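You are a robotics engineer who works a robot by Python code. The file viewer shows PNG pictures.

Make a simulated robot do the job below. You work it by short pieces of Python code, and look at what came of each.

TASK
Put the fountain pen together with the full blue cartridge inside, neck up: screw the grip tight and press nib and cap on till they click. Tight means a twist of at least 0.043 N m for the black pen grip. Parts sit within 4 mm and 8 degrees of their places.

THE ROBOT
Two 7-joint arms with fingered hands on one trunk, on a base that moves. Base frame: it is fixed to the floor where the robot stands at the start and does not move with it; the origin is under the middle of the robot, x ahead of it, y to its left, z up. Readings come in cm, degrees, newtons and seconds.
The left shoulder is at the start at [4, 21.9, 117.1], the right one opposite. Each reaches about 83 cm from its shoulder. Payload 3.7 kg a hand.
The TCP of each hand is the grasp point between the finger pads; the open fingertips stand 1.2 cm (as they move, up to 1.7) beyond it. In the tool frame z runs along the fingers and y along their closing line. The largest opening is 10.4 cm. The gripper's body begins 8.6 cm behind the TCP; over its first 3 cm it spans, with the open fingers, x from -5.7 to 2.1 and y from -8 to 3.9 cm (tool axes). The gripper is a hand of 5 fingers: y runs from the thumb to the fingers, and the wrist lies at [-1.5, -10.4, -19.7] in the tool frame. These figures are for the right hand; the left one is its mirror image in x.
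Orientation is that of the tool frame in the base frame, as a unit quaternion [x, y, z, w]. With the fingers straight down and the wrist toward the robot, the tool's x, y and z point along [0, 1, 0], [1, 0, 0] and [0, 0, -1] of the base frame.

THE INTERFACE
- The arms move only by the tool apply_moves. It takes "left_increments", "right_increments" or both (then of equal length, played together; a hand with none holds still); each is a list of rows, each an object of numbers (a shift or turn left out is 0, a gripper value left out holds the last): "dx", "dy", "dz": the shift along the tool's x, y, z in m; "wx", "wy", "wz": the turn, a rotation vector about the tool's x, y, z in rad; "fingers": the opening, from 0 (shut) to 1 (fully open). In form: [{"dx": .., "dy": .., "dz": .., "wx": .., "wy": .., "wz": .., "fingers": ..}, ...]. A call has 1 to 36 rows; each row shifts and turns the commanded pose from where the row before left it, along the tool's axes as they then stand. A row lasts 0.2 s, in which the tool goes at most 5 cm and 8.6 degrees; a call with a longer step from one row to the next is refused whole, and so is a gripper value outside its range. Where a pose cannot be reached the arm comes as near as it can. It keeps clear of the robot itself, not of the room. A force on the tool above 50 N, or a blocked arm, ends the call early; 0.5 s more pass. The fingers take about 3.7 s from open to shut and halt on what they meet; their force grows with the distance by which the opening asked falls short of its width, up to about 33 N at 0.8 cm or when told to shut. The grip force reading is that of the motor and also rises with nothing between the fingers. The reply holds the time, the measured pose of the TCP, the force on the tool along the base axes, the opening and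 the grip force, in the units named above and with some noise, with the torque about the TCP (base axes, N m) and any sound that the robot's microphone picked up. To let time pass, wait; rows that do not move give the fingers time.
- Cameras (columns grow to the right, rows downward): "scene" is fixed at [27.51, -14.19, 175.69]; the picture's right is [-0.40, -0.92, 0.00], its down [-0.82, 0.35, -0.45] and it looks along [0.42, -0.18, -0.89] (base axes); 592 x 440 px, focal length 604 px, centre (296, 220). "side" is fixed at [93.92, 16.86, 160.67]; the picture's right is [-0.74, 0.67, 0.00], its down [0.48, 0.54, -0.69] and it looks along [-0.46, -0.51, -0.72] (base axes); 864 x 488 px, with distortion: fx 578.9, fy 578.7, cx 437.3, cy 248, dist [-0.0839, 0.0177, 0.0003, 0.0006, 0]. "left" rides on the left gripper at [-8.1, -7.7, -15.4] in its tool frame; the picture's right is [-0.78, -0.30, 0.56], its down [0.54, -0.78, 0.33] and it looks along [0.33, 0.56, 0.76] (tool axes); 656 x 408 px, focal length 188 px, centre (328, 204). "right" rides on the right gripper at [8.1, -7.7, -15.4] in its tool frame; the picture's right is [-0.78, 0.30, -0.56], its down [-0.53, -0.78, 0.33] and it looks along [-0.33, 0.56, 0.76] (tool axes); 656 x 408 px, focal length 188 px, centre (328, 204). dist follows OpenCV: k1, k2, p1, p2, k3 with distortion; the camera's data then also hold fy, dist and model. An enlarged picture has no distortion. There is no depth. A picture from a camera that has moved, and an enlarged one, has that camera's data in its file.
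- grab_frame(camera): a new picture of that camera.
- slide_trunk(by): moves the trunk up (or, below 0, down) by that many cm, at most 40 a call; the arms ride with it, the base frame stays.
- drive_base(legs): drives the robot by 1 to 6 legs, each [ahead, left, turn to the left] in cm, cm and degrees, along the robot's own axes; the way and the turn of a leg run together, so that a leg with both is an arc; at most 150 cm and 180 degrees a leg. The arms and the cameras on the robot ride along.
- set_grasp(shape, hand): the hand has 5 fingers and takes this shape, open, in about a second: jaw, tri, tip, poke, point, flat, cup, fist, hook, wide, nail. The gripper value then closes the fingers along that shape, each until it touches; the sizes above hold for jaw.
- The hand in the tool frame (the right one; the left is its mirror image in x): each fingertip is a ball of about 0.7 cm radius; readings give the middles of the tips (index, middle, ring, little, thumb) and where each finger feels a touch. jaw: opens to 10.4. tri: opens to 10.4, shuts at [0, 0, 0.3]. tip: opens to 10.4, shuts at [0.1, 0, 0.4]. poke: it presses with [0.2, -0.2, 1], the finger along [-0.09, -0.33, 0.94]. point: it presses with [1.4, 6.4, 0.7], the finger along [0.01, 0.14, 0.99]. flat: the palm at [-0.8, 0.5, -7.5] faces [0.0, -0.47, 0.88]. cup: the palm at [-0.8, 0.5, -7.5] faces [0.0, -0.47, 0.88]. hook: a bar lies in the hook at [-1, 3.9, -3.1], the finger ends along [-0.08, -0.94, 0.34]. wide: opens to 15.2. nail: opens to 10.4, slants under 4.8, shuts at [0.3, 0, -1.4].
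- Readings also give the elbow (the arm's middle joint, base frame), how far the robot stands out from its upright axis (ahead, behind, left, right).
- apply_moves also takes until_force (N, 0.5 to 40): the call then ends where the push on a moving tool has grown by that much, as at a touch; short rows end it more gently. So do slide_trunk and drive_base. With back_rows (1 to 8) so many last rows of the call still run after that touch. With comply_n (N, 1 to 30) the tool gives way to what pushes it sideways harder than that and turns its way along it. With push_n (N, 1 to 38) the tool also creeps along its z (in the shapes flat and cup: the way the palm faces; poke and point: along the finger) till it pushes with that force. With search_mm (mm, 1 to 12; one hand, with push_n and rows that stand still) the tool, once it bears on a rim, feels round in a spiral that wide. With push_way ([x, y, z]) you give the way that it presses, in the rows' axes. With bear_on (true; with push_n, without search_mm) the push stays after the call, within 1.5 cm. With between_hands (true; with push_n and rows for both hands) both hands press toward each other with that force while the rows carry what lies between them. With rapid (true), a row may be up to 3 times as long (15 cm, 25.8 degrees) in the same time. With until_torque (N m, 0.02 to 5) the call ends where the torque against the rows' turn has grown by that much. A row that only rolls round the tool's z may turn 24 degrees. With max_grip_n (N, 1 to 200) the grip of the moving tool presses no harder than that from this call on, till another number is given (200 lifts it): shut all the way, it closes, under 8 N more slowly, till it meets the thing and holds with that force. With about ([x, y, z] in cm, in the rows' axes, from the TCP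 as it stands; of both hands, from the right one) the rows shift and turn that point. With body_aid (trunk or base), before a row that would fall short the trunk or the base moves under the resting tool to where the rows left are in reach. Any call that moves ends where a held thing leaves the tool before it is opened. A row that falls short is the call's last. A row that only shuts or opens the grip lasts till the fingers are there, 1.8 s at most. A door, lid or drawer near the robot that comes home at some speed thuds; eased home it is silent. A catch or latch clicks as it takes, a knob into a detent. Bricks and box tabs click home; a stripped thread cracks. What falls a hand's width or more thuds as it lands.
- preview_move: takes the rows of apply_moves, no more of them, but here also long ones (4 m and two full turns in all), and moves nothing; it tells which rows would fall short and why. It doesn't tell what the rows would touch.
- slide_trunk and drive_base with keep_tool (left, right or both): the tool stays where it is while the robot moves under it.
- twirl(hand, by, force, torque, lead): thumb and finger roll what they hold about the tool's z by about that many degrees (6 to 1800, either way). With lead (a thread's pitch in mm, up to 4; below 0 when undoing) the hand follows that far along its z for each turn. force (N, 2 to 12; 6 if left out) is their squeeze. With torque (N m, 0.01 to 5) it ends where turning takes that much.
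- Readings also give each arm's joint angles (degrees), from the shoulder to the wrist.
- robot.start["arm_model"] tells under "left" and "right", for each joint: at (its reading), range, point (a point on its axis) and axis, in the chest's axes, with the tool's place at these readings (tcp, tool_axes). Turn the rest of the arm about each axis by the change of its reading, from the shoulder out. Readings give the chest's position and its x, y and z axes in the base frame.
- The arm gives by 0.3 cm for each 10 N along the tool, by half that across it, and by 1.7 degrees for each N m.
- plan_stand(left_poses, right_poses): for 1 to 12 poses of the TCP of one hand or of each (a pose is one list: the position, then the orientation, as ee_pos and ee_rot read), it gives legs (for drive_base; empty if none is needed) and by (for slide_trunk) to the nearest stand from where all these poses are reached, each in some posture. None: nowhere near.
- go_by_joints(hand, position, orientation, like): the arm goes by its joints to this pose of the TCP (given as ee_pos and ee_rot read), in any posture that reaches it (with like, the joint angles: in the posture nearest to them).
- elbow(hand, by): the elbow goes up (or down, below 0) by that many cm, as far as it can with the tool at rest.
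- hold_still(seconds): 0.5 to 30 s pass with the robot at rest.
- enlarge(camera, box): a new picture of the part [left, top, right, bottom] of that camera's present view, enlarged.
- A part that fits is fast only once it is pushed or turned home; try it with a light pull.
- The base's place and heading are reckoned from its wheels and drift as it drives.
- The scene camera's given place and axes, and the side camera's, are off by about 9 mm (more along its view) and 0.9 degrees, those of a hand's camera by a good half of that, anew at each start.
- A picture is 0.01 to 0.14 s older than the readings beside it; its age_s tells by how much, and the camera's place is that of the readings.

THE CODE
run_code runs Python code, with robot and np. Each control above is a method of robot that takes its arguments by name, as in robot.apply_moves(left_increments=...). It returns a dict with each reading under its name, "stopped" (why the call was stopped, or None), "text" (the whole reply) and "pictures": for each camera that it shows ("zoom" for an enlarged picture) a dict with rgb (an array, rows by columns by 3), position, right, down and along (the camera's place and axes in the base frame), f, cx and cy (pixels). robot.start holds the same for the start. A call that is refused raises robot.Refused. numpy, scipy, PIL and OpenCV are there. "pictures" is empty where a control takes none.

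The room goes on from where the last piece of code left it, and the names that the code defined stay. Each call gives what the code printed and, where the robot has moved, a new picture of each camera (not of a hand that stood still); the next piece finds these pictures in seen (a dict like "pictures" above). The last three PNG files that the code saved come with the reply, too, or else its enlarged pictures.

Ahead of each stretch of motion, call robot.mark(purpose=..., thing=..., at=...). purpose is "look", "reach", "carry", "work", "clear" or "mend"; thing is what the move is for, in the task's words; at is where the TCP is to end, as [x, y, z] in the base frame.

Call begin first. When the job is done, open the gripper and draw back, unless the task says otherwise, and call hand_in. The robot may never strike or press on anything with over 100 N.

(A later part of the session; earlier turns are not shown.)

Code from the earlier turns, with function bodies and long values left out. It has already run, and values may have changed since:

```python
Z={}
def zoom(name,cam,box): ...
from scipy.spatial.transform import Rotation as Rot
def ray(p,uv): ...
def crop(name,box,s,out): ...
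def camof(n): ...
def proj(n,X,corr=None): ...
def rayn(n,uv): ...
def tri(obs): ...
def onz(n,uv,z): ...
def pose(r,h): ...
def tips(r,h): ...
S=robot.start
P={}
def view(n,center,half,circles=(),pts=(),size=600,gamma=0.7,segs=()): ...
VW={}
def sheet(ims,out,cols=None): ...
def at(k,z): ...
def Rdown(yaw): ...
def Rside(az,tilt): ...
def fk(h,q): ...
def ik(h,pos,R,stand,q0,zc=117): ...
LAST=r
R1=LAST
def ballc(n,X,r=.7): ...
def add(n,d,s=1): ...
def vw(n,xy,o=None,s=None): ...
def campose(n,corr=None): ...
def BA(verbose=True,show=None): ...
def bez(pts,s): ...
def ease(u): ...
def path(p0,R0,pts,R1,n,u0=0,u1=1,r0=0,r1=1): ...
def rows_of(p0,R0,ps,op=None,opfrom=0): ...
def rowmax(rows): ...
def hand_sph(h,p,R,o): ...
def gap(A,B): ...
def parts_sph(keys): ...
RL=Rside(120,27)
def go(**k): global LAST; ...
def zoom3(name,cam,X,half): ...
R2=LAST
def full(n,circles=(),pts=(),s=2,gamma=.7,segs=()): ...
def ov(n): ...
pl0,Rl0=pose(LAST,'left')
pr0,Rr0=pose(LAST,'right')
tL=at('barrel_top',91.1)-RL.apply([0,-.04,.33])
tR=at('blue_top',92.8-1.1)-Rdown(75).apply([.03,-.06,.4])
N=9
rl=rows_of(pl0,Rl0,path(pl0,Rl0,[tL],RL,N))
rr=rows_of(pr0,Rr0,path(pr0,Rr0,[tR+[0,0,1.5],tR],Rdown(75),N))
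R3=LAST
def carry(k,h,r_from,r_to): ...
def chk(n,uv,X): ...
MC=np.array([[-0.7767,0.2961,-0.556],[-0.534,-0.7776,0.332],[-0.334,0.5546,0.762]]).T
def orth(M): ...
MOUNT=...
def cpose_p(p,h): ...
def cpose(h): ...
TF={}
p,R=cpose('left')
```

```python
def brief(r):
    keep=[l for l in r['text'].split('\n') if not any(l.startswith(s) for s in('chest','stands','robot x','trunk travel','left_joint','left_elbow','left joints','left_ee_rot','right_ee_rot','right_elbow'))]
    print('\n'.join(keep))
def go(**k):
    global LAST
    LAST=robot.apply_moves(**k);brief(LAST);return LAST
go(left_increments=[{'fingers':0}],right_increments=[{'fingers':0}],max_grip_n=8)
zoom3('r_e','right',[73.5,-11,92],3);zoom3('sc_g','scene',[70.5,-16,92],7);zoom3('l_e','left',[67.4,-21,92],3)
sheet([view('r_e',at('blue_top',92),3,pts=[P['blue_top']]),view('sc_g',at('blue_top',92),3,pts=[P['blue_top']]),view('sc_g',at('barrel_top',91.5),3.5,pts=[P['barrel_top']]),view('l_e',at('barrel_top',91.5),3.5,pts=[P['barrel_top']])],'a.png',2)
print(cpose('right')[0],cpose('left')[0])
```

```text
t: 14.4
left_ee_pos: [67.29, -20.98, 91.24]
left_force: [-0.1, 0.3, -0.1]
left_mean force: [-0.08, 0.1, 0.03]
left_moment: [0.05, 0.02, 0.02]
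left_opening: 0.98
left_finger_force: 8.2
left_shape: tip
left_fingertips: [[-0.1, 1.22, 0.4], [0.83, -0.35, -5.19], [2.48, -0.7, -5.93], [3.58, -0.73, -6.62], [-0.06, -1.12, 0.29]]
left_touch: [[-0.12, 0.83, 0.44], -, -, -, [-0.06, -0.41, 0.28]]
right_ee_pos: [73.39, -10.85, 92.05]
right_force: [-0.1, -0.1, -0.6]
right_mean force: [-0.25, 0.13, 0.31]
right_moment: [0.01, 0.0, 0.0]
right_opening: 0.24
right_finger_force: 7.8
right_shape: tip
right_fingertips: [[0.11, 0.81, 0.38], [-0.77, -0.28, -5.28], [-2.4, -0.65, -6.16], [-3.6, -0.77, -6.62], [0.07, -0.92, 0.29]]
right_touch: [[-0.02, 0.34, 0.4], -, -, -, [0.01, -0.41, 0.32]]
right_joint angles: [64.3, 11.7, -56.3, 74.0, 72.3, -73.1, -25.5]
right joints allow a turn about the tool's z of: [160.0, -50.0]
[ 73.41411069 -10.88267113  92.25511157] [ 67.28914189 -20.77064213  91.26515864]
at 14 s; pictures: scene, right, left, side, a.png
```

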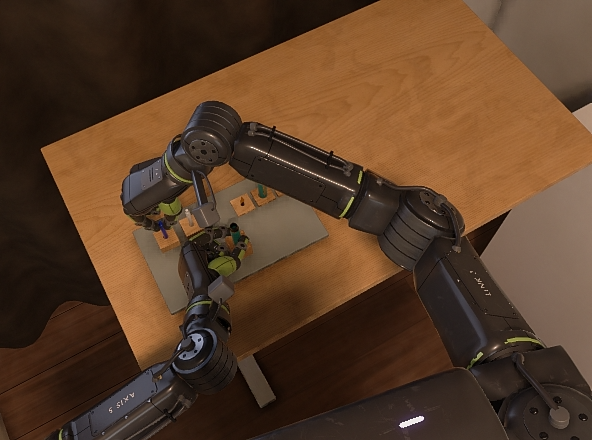

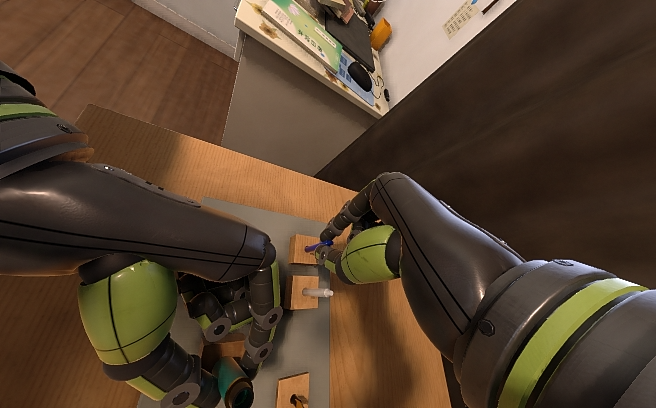

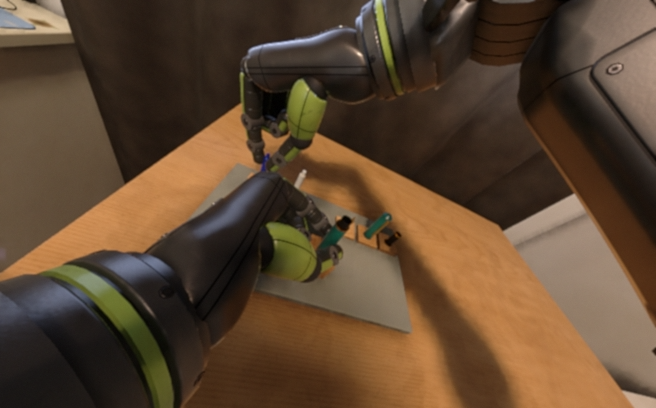

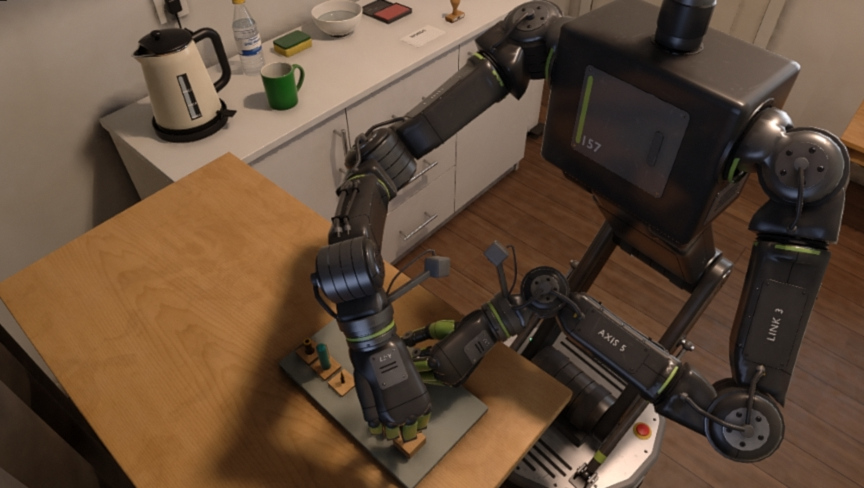

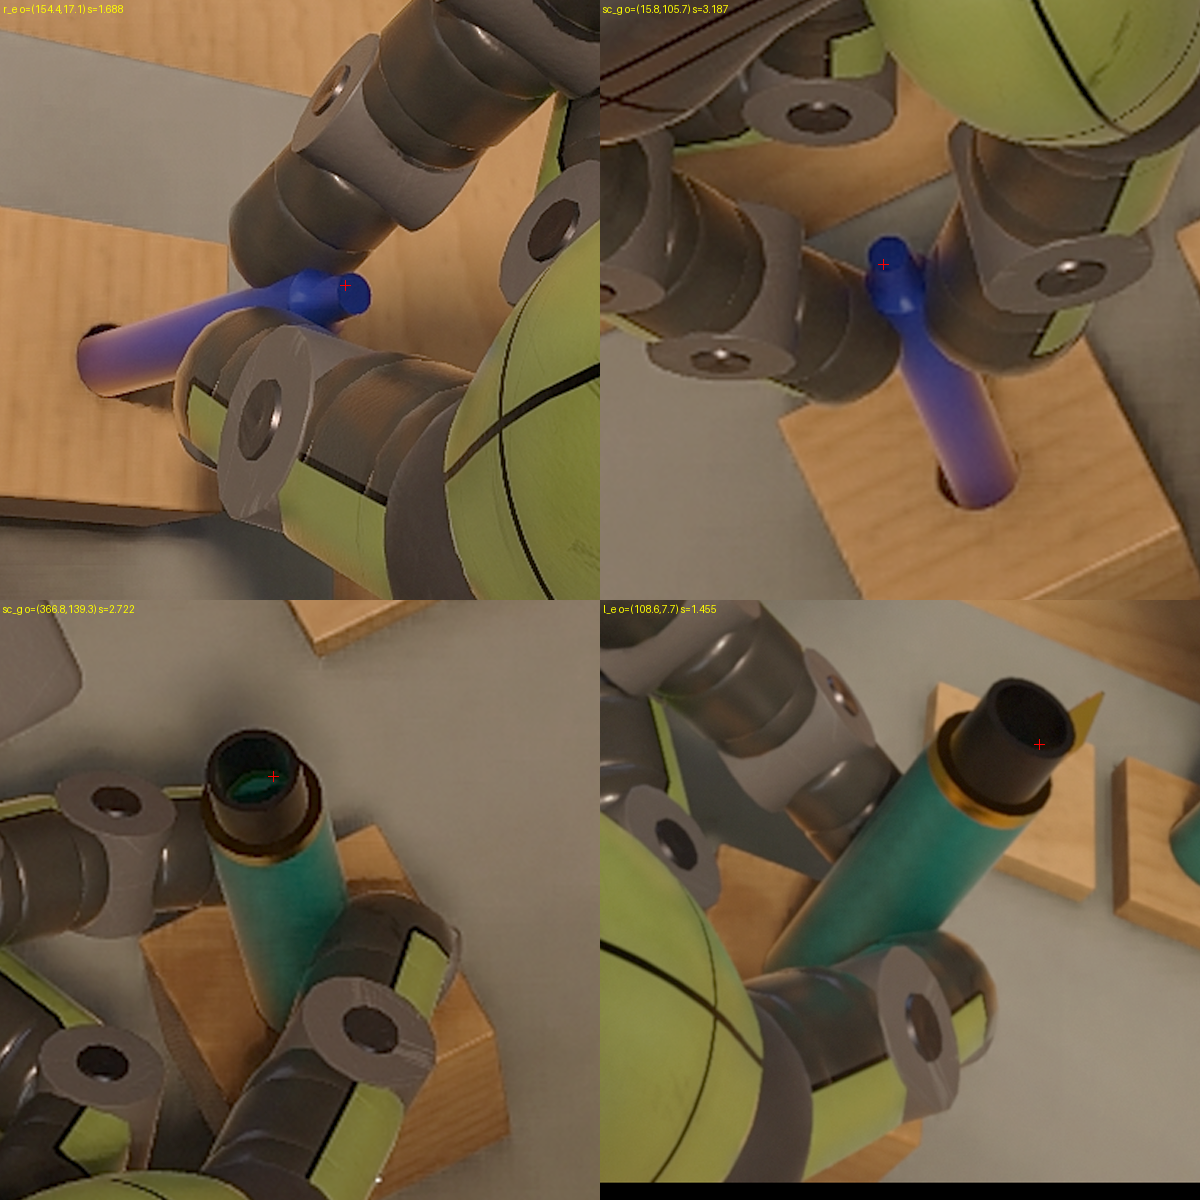

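```python
Bt,res=tri({'sc_g':vw(0,(254,168),(366.8,139.3),2.722),'l_e':vw(0,(431,122),(108.6,7.7),1.455)});print(Bt,res)
Bt=onz('sc_g',vw(0,(254,168),(366.8,139.3),2.722),94.72);dB=(P['barrel_top']-Bt)*0.6;dB[2]=0;print(Bt,dB)
assert np.linalg.norm(dB)<0.25
pr0,Rr0=cpose('right');pl0,Rl0=cpose('left')
off=P['blue_top']-pr0
tgt=np.r_[(P['barrel_top']-off)[:2],102.7]
N=22
ps=path(pr0,Rr0,[pr0+[0,0,7],pr0+[0,0,11.5],pr0+[0,0,12],tgt+[0,0,1.5],tgt],Rdown(75),N)
A=hand_sph('left',pl0,Rl0,1.2)
print([(gap(A,(np.array([p+off-[0,0,z] for z in np.arange(0,8.4,.4)]),np.full(21,.36)))[0],gap(A,hand_sph('right',p,R,.5))[0]) for p,R in ps])
rr=rows_of(pr0,Rr0,ps);rl=rows_of(pl0,Rl0,path(pl0,Rl0,[pl0+dB],Rl0,N,u1=.4));print(rowmax(rr))
robot.mark(purpose='carry',thing='blue cartridge',at=[float(tgt[0]),float(tgt[1]),96.2])
go(left_increments=rl,right_increments=rr)
print(tgt,cpose('right')[0],cpose('left')[0])
def look3(X,half,tag):
    for c,n in(('right','r_'),('left','l_'),('scene','sc_'),('side','sd_')): zoom3(n+tag,c,X,half)
    return ['r_'+tag,'l_'+tag,'sc_'+tag,'sd_'+tag]
C=at('barrel_top',98)
sheet([view(n,C,5.5) for n in look3(C,6,'h')],'a.png',2)
```

```text
[ 67.58766174 -20.80933993  94.80575557] [0.0, 0.0]
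[ 67.62881777 -20.82000299  94.72      ] [-0.11448713 -0.09551634  0.        ]
[(5.9, 3.0), (5.8, 3.2), (5.8, 3.6), (5.8, 4.2), (5.8, 4.6), (5.8, 5.0), (5.7, 5.3), (5.5, 5.8), (5.1, 6.2), (4.6, 6.5), (3.9, 6.7), (3.0, 6.8), (2.1, 6.7), (1.5, 6.6), (1.6, 6.6), (2.0, 6.7), (2.3, 6.9), (2.7, 7.0), (2.8, 7.1), (2.9, 7.0), (2.9, 7.0), (2.8, 7.0)]
(np.float64(1.58), np.float64(0.02))
t: 19.2
left_ee_pos: [67.31, -20.93, 91.09]
left_force: [0.9, 0.4, 0.6]
left_moment: [0.01, -0.04, -0.01]
left_opening: 0.97
left_finger_force: 8.3
left_shape: tip
left_fingertips: [[-0.1, 1.22, 0.4], [0.79, -0.32, -5.94], [2.5, -0.48, -6.63], [3.66, -0.45, -7.1], [-0.06, -1.12, 0.29]]
left_touch: [[-0.15, 0.73, 0.35], -, -, -, [0.01, -0.44, 0.3]]
right_ee_pos: [67.2, -21.09, 102.66]
right_force: [0.4, 0.1, -0.5]
right_moment: [0.03, 0.01, -0.02]
right_opening: 0.24
right_finger_force: 7.7
right_shape: tip
right_fingertips: [[0.11, 0.81, 0.38], [-0.8, -0.15, -5.96], [-2.49, -0.46, -6.57], [-3.72, -0.54, -7.14], [0.08, -0.9, 0.25]]
right_touch: [[-0.03, 0.29, 0.47], -, -, -, [-0.05, -0.39, 0.23]]
right_joint angles: [67.8, 29.3, -47.6, 98.0, 83.4, -86.5, -16.2]
right joints allow a turn about the tool's z of: [210.0, -140.0]
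[ 67.30196705 -21.01283507 102.7       ] [ 67.339068   -21.14632903 102.92828009] [ 67.22534841 -20.78075484  91.24535547]
at 19 s; pictures: scene, right, side, a.png
```

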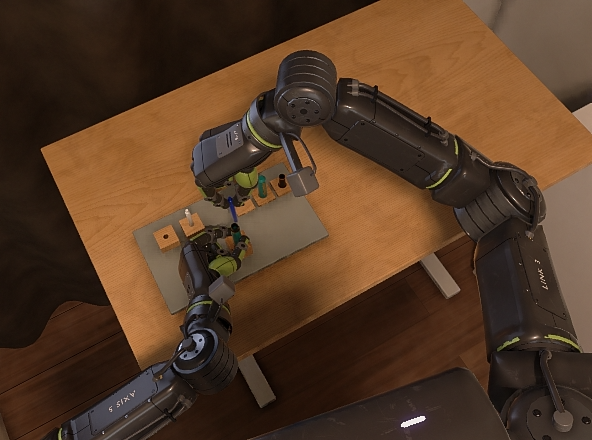

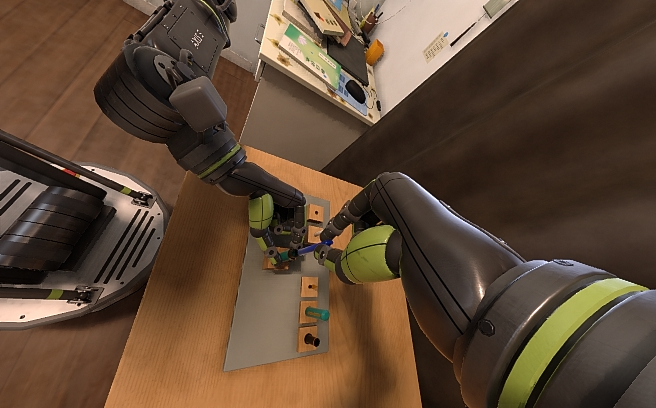

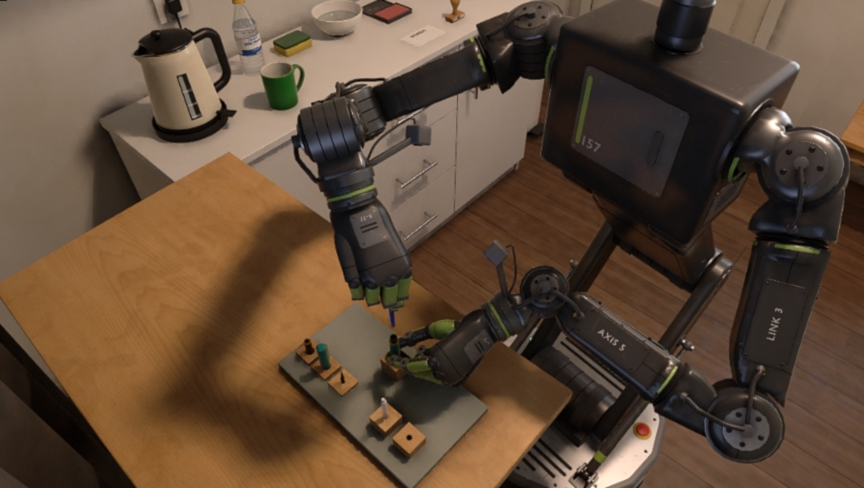

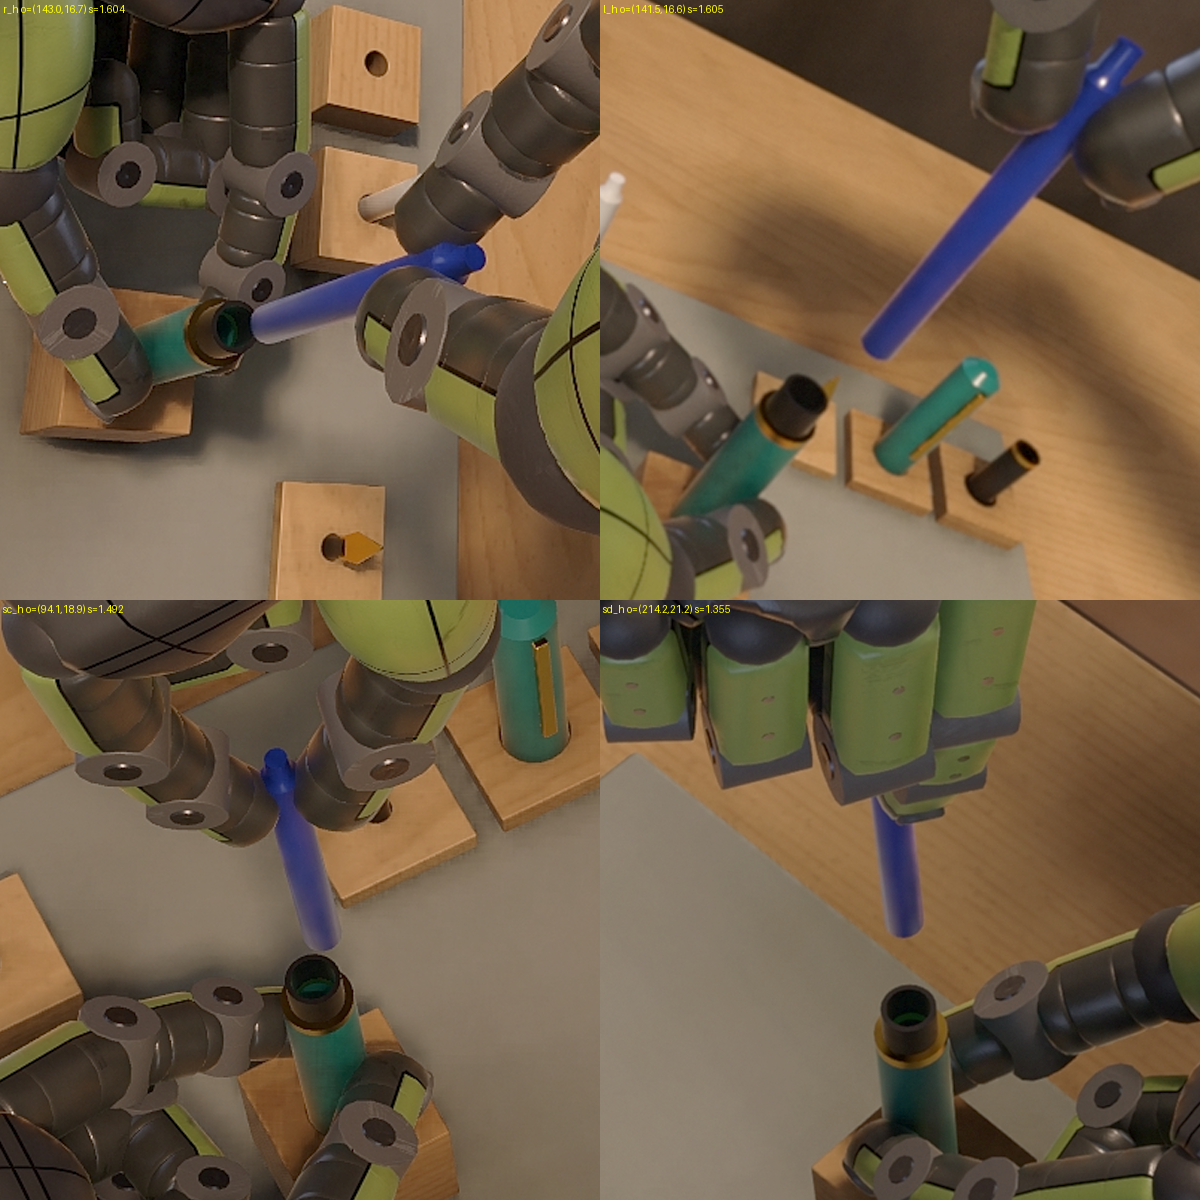

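```python
def uvs(ns,xy,cols=2,size=600):
    out={}
    for i,(n,q) in enumerate(zip(ns,xy)):
        if q is None: continue
        o,s=VW[n];out[n]=(o[0]+(q[0]-size*(i%cols))/s,o[1]+(q[1]-size*(i//cols))/s)
    return out
ns=['r_h','l_h','sc_h','sd_h']
Bt,res=tri(uvs(ns,[(235,327),(805,393),(314,976),(909,1007)]));print('barrel',Bt.round(2),res)
Ct,res=tri(uvs(ns,[(475,259),(1129,48),(274,759),None]));print('ctop',Ct.round(2),res)
Cb,res=tri(uvs(ns,[(266,325),(879,347),(322,934),(904,922)]));print('cbot',Cb.round(2),res)
C=at('barrel_top',95.7);ns=look3(C,2.5,'i')
sheet([view(n,C,2,[(Bt,.52),(Bt,.41),(Cb,.35)]) for n in ns],'a.png',2)
```

```text
barrel [ 67.58 -20.93  94.73] [0.11, 0.08, 0.05, 0.07]
ctop [ 67.46 -21.08 103.45] [0.11, 0.06, 0.13]
cbot [ 67.27 -21.24  96.9 ] [0.1, 0.04, 0.08, 0.05]
at 19 s; pictures: a.png
```

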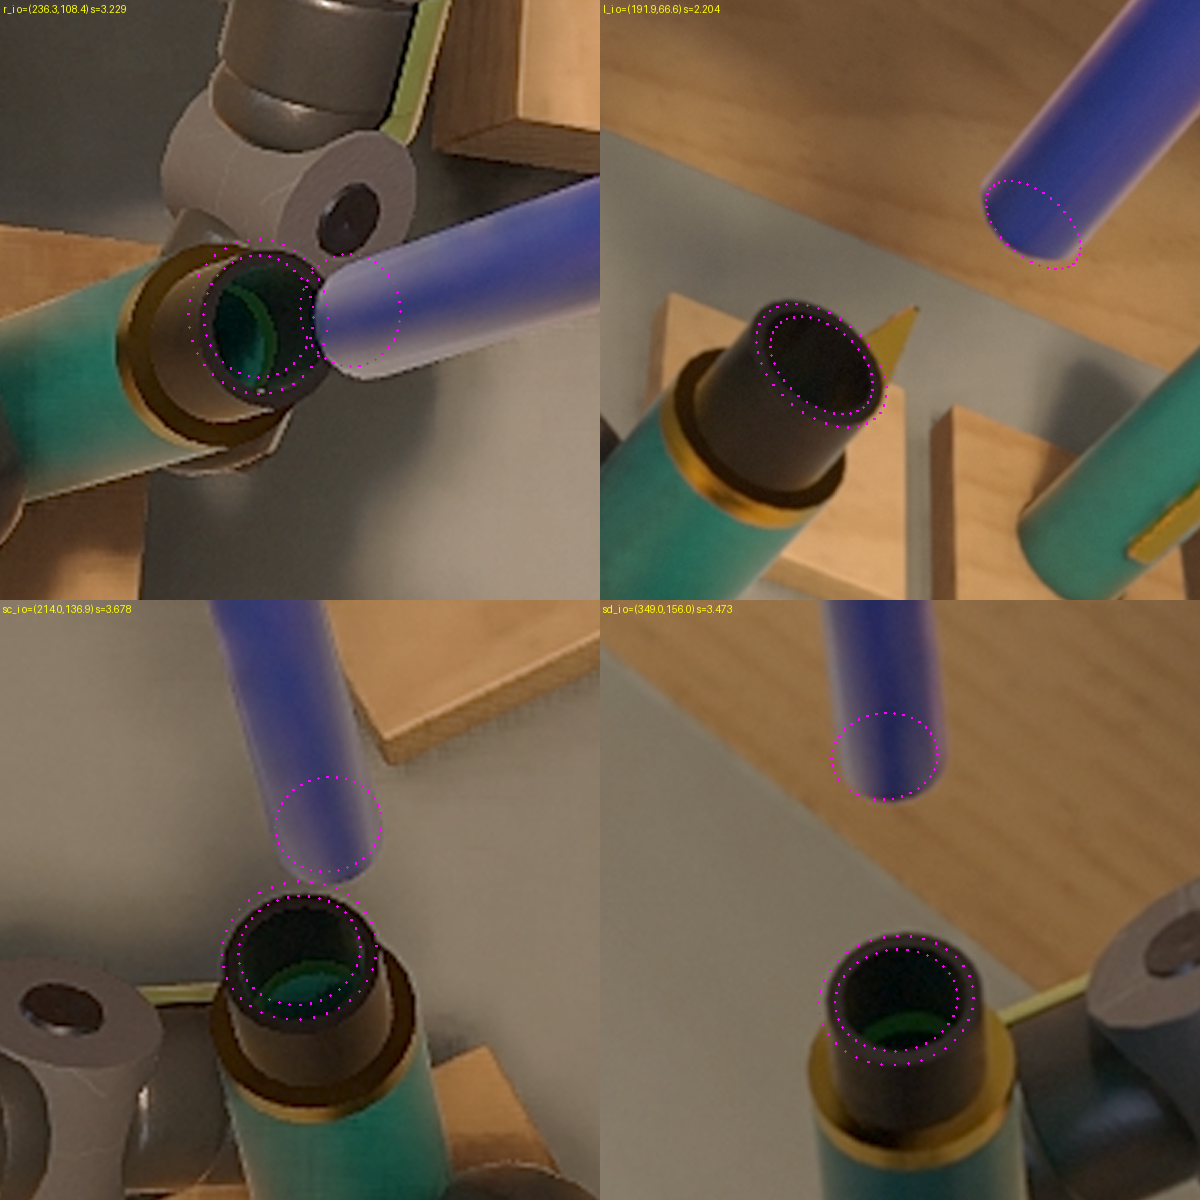

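```python
def shift(h,d,n=6,R1=None,op=None,mid=None,**k):
    p,R=cpose(h);d=np.array(d,float)
    pts=[p+d] if mid is None else [p+np.array(mid),p+d]
    rows=rows_of(p,R,path(p,R,pts,R if R1 is None else R1,n),op)
    go(**{h+'_increments':rows},**k);q,Q=cpose(h);print('asked',d.round(2),'went',(q-p).round(2),'now',q.round(2),'turned',np.degrees((Q*R.inv()).as_rotvec()).round(2))
    return p,R,q,Q
def ride(X,m): p,R,q,Q=m;return q+Q.apply(R.inv().apply(X-p))
m=shift('right',[.32,.32,-1.85],6,mid=[.32,.32,-.8])
Cb=ride(Cb,m);Ct=ride(Ct,m);print(Cb-Bt)
C=at('barrel_top',95);ns=look3(C,2,'i')
sheet([view(n,C,1.5,[(Bt,.52),(Cb,.35)]) for n in ns],'a.png',2)
```

```text
t: 20.8
left_ee_pos: [67.31, -20.92, 91.09]
left_force: [1.0, 0.6, 0.3]
left_moment: [-0.02, 0.0, 0.0]
left_opening: 0.87
left_finger_force: 7.8
left_shape: tip
left_fingertips: [[-0.1, 1.22, 0.4], [0.79, -0.32, -5.94], [2.5, -0.48, -6.63], [3.66, -0.45, -7.1], [-0.11, -1.09, 0.32]]
left_touch: [[-0.12, 0.87, 0.42], -, -, -, [-0.05, -0.51, 0.27]]
right_ee_pos: [67.61, -20.86, 100.86]
right_force: [0.1, -0.7, 0.5]
right_moment: [0.02, -0.01, -0.01]
right_opening: 0.24
right_finger_force: 8.1
right_shape: tip
right_fingertips: [[0.11, 0.81, 0.38], [-0.8, -0.15, -5.96], [-2.49, -0.46, -6.57], [-3.72, -0.54, -7.14], [0.08, -0.9, 0.25]]
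right_touch: [[-0.01, 0.35, 0.48], -, -, -, [-0.06, -0.39, 0.29]]
right_joint angles: [65.9, 29.0, -48.5, 97.4, 81.9, -84.7, -17.5]
right joints allow a turn about the tool's z of: [190.0, -140.0]
asked [ 0.32  0.32 -1.85] went [ 0.29  0.34 -2.03] now [ 67.63 -20.81 100.9 ] turned [-0.03  0.06 -0.03]
[-0.02966376  0.0194944   0.1388025 ]
at 21 s; pictures: scene, right, side, a.png
```

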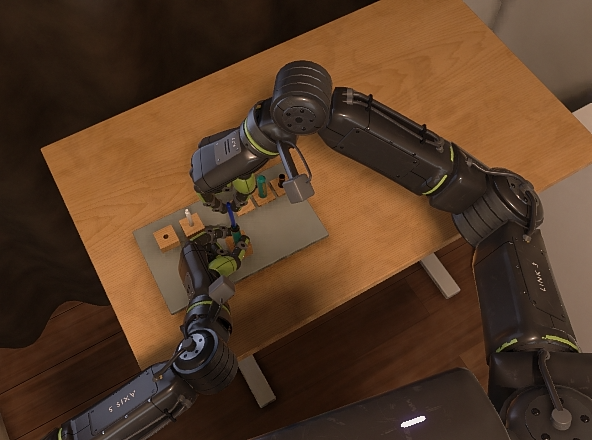

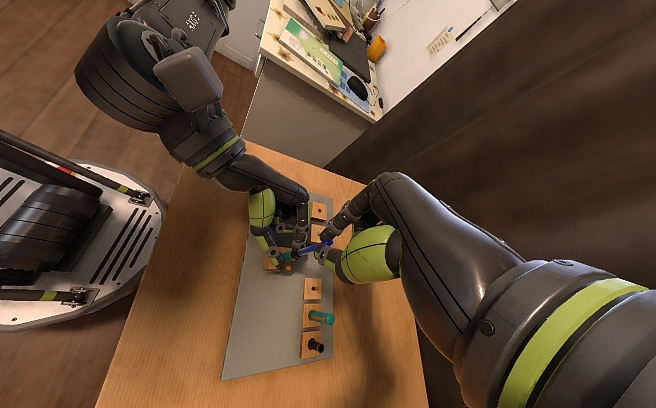

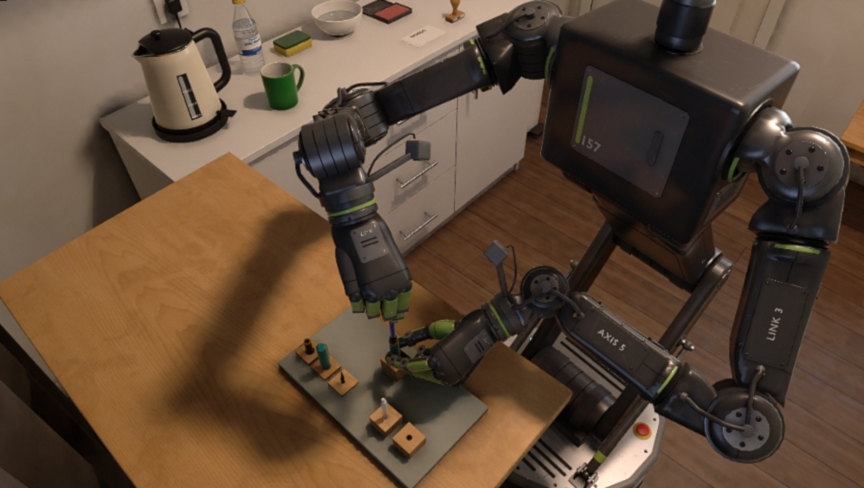

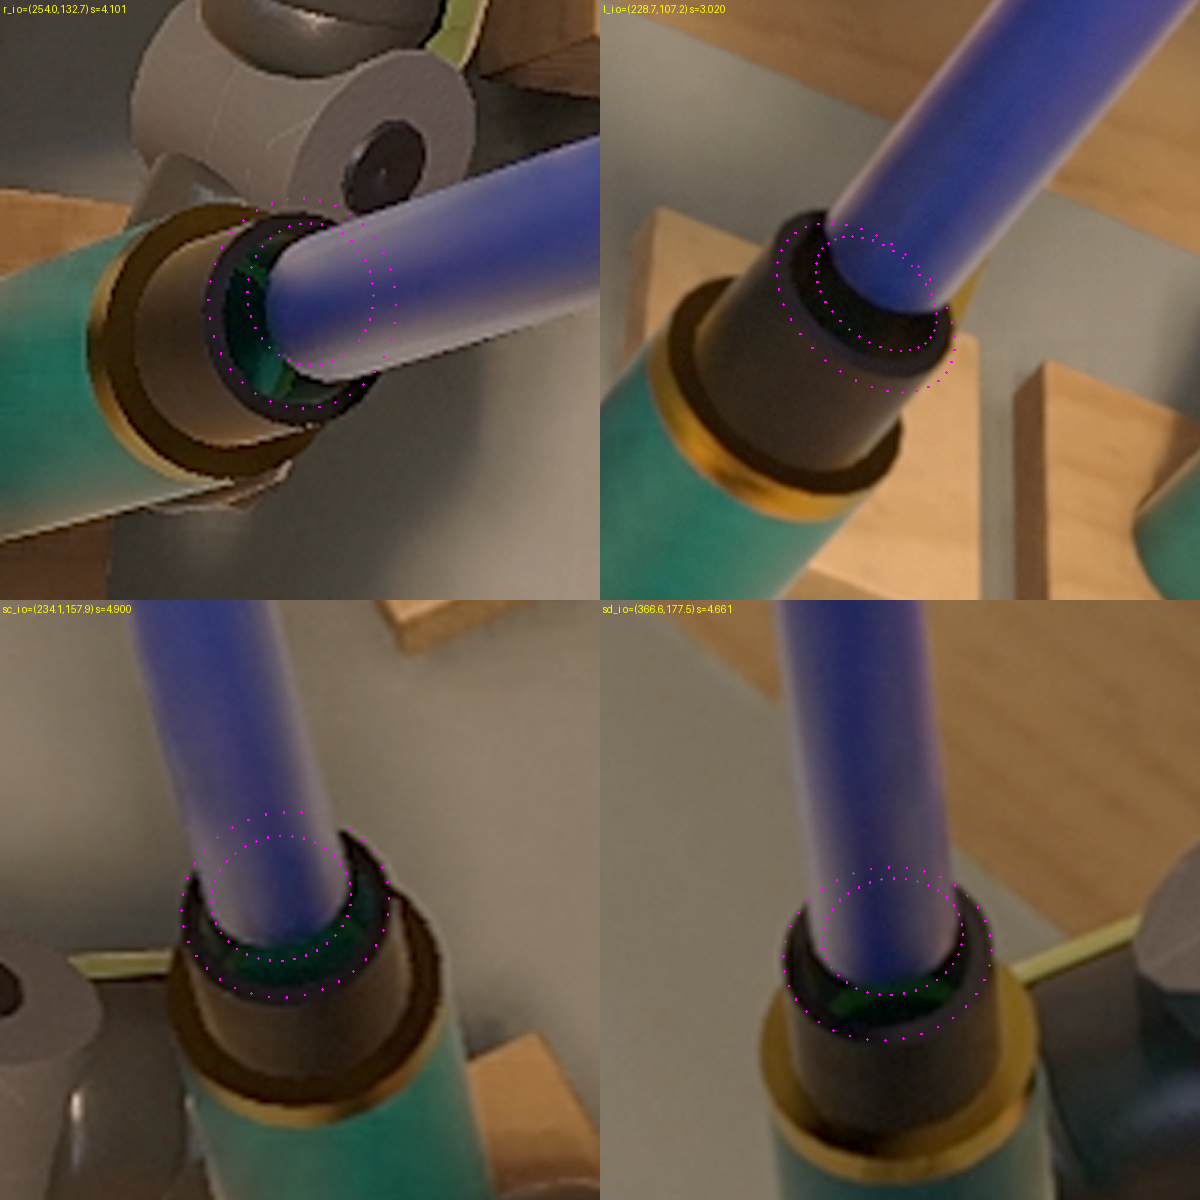

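```python
Bt,r1=tri(uvs(ns,[(298,319),(871,292),(286,904),(888,953)]));Cb,r2=tri(uvs(ns,[(329,309),(887,259),(275,885),(884,926)]));print(Bt.round(3),r1,Cb.round(3),r2,(Cb-Bt).round(3))
def rel(ns,C,half,ref,refuv,circles,out='a.png',size=600):
    """overlay with each view's offset taken out at the reference point"""
    ims=[]
    for n in ns:
        e=chk(n,refuv[n],ref) if n in refuv else 0
        ims.append(view(n,C,half,[(c[0]+e,)+tuple(c[1:]) for c in circles],size=size))
    sheet(ims,out,2)
rel(ns,C,1.5,Bt,uvs(ns,[(298,319),(871,292),(286,904),(888,953)]),[(Bt,.52),(Cb,.36),(Cb+[.03,.025,1],.36)])
```

```text
[ 67.593 -20.946  94.74 ] [0.07, 0.06, 0.02, 0.03] [ 67.611 -20.917  94.989] [0.07, 0.07, 0.04, 0.02] [0.018 0.029 0.249]
at 21 s; pictures: a.png
```

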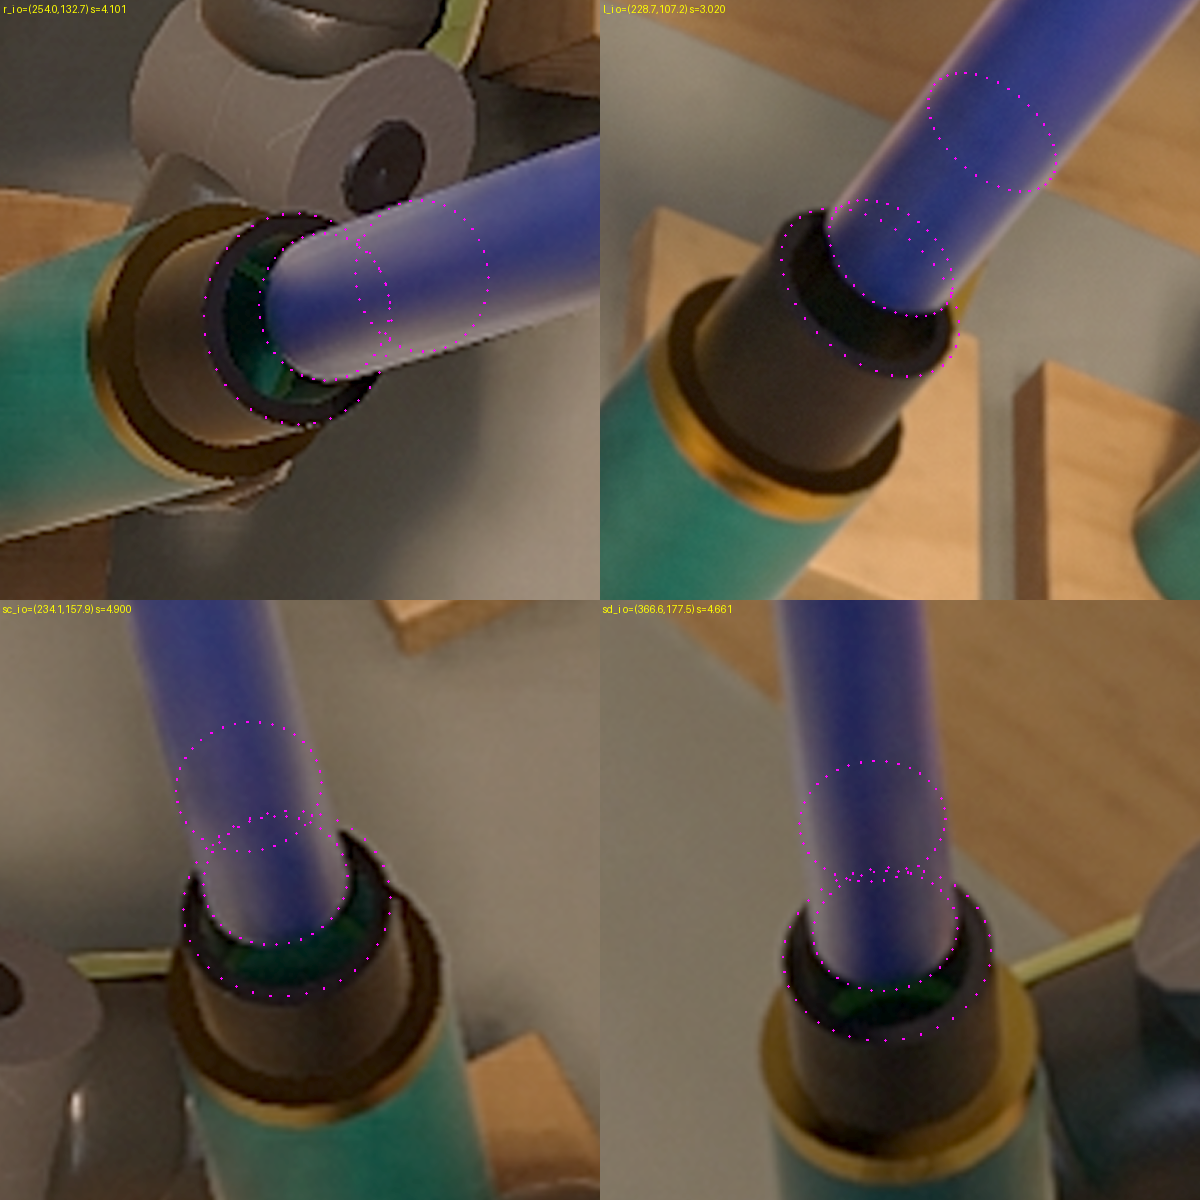

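```python
def steps(h,pts,op=None,**k):
    p,R=cpose(h);rows=rows_of(p,R,[(p+np.array(d,float),R) for d in pts],op)
    go(**{h+'_increments':rows},**k);q,Q=cpose(h);print('stopped:',LAST['stopped'],'went',(q-p).round(2),'now',q.round(2));return p,R,q,Q
zs=[.1,.25,.4,.6,.9,1.3,1.8,2.3,2.8,3.3,3.8,4.2,4.5,4.7,4.8]
m=steps('right',[[-.015-.027*z,-.025-.022*z,-z] for z in zs],until_force=3)
C=at('barrel_top',95.5);ns=look3(C,3,'i')
sheet([view(n,C,2.8) for n in ns],'a.png',2)
```

```text
t: 24.2
left_ee_pos: [67.31, -20.92, 91.09]
left_force: [0.7, -0.4, 0.1]
left_moment: [0.01, -0.01, 0.0]
left_opening: 0.86
left_finger_force: 7.2
left_shape: tip
left_fingertips: [[-0.1, 1.22, 0.4], [0.79, -0.32, -5.94], [2.5, -0.48, -6.63], [3.66, -0.45, -7.1], [-0.11, -1.09, 0.32]]
left_touch: [[-0.07, 0.77, 0.35], -, -, -, [-0.04, -0.63, 0.24]]
right_ee_pos: [67.52, -20.97, 96.12]
right_force: [-0.4, -0.1, 0.2]
right_moment: [0.02, 0.0, -0.03]
right_opening: 0.24
right_finger_force: 8.5
right_shape: tip
right_fingertips: [[0.11, 0.81, 0.38], [-0.8, -0.15, -5.96], [-2.49, -0.46, -6.57], [-3.72, -0.54, -7.14], [0.08, -0.9, 0.25]]
right_touch: [[0.05, 0.34, 0.39], -, -, -, [-0.01, -0.37, 0.35]]
right_joint angles: [60.3, 30.2, -50.0, 98.1, 78.8, -80.3, -20.3]
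right joints allow a turn about the tool's z of: [180.0, -150.0]
stopped: None went [-0.04 -0.18 -4.69] now [ 67.59 -20.99  96.21]
at 24 s; pictures: scene, right, side, a.png
```

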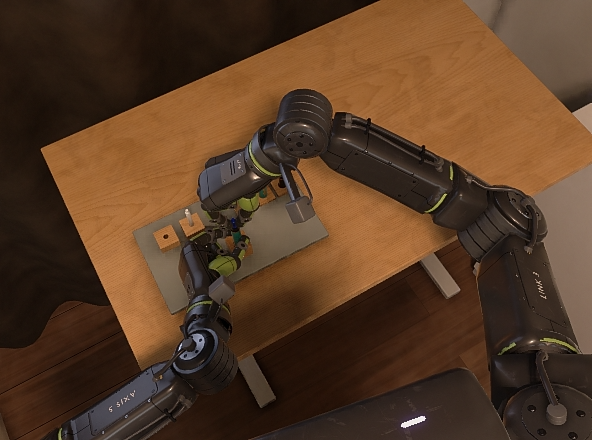

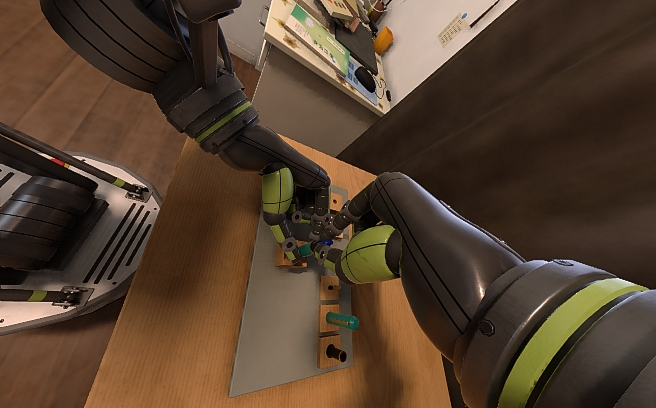

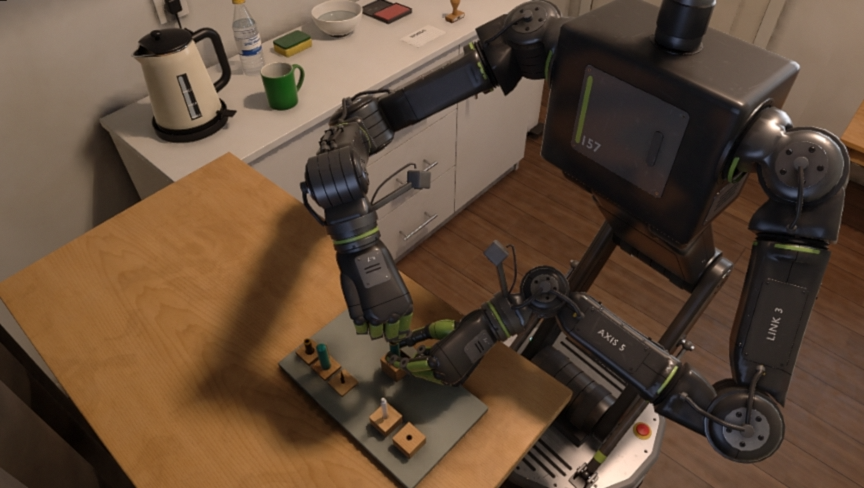

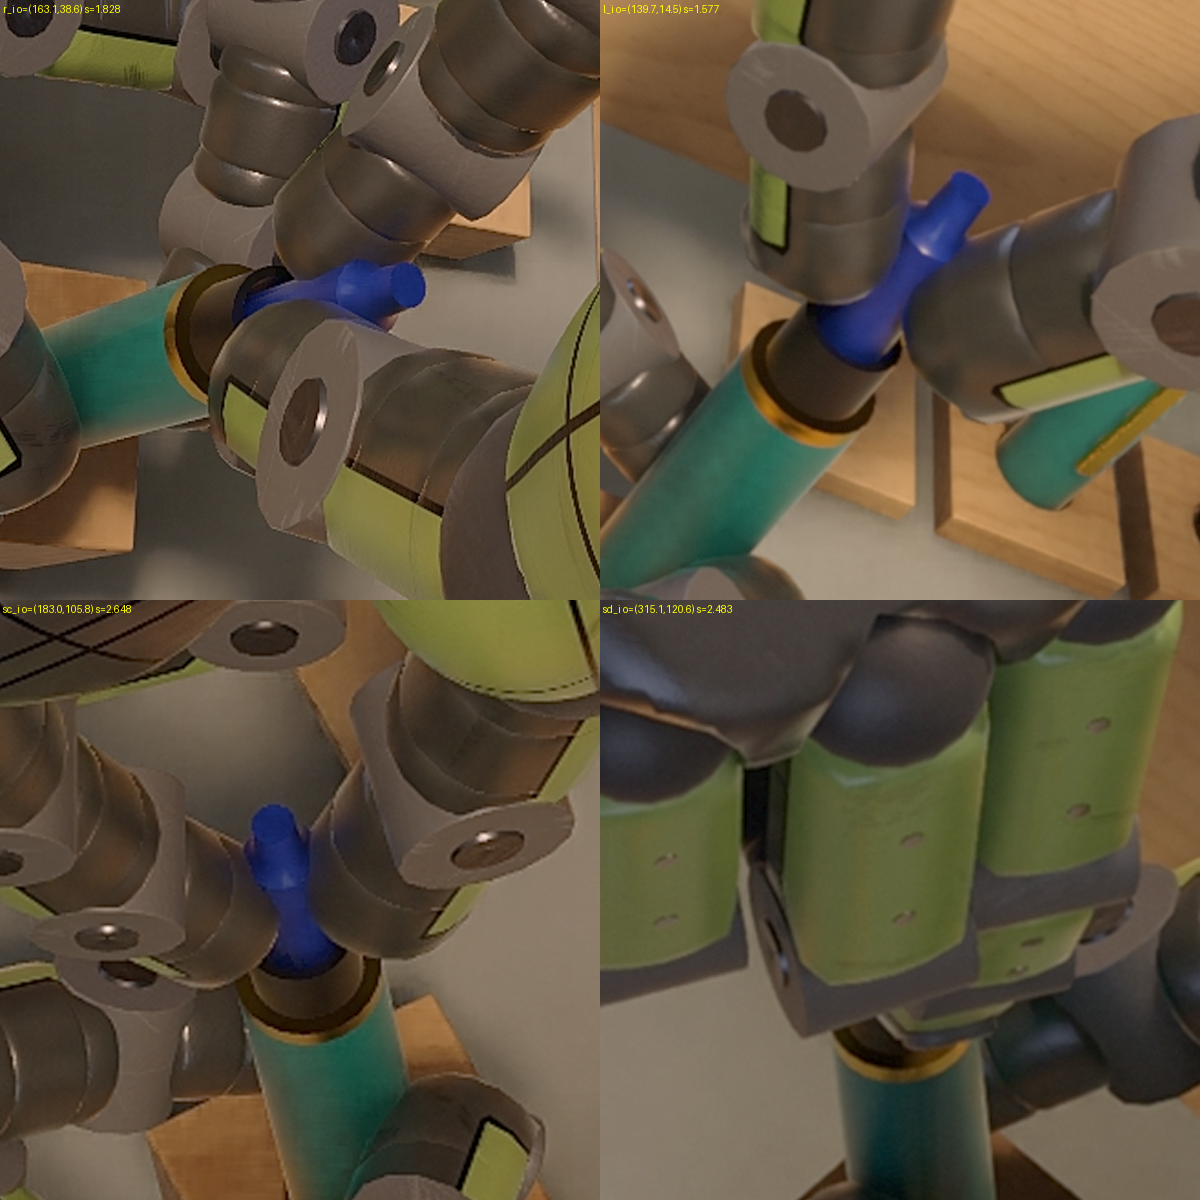

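```python
robot.mark(purpose='clear',thing='blue cartridge',at=[67.6,-21.0,96.2])
go(right_increments=[{'fingers':2.2/10.4}])
C=at('barrel_top',95.5);ns=look3(C,3,'i')
sheet([view(n,C,2.8) for n in ns],'a.png',2)
```

```text
t: 25.5
left_ee_pos: [67.31, -20.92, 91.09]
left_force: [0.8, -0.7, -0.7]
left_mean force: [0.1, 0.08, -0.1]
left_moment: [-0.03, 0.0, 0.01]
left_opening: 0.86
left_finger_force: 7.9
left_shape: tip
left_fingertips: [[-0.1, 1.22, 0.4], [0.79, -0.32, -5.94], [2.5, -0.48, -6.63], [3.66, -0.45, -7.1], [-0.11, -1.09, 0.32]]
left_touch: [[-0.11, 0.77, 0.35], -, -, -, [-0.02, -0.48, 0.34]]
right_ee_pos: [67.52, -20.96, 96.13]
right_force: [-0.2, -0.3, -0.3]
right_mean force: [0.05, 0.11, -0.11]
right_moment: [-0.02, 0.0, 0.01]
right_opening: 2.13
right_finger_force: 0.0
right_shape: tip
right_fingertips: [[0.03, 1.86, 0.45], [-0.78, -0.42, -4.91], [-2.49, -0.71, -5.8], [-3.54, -0.78, -6.31], [-0.07, -1.82, 0.3]]
right_joint angles: [60.3, 30.2, -50.0, 98.1, 78.8, -80.4, -20.2]
right joints allow a turn about the tool's z of: [180.0, -150.0]
at 26 s; pictures: scene, right, side, a.png
```

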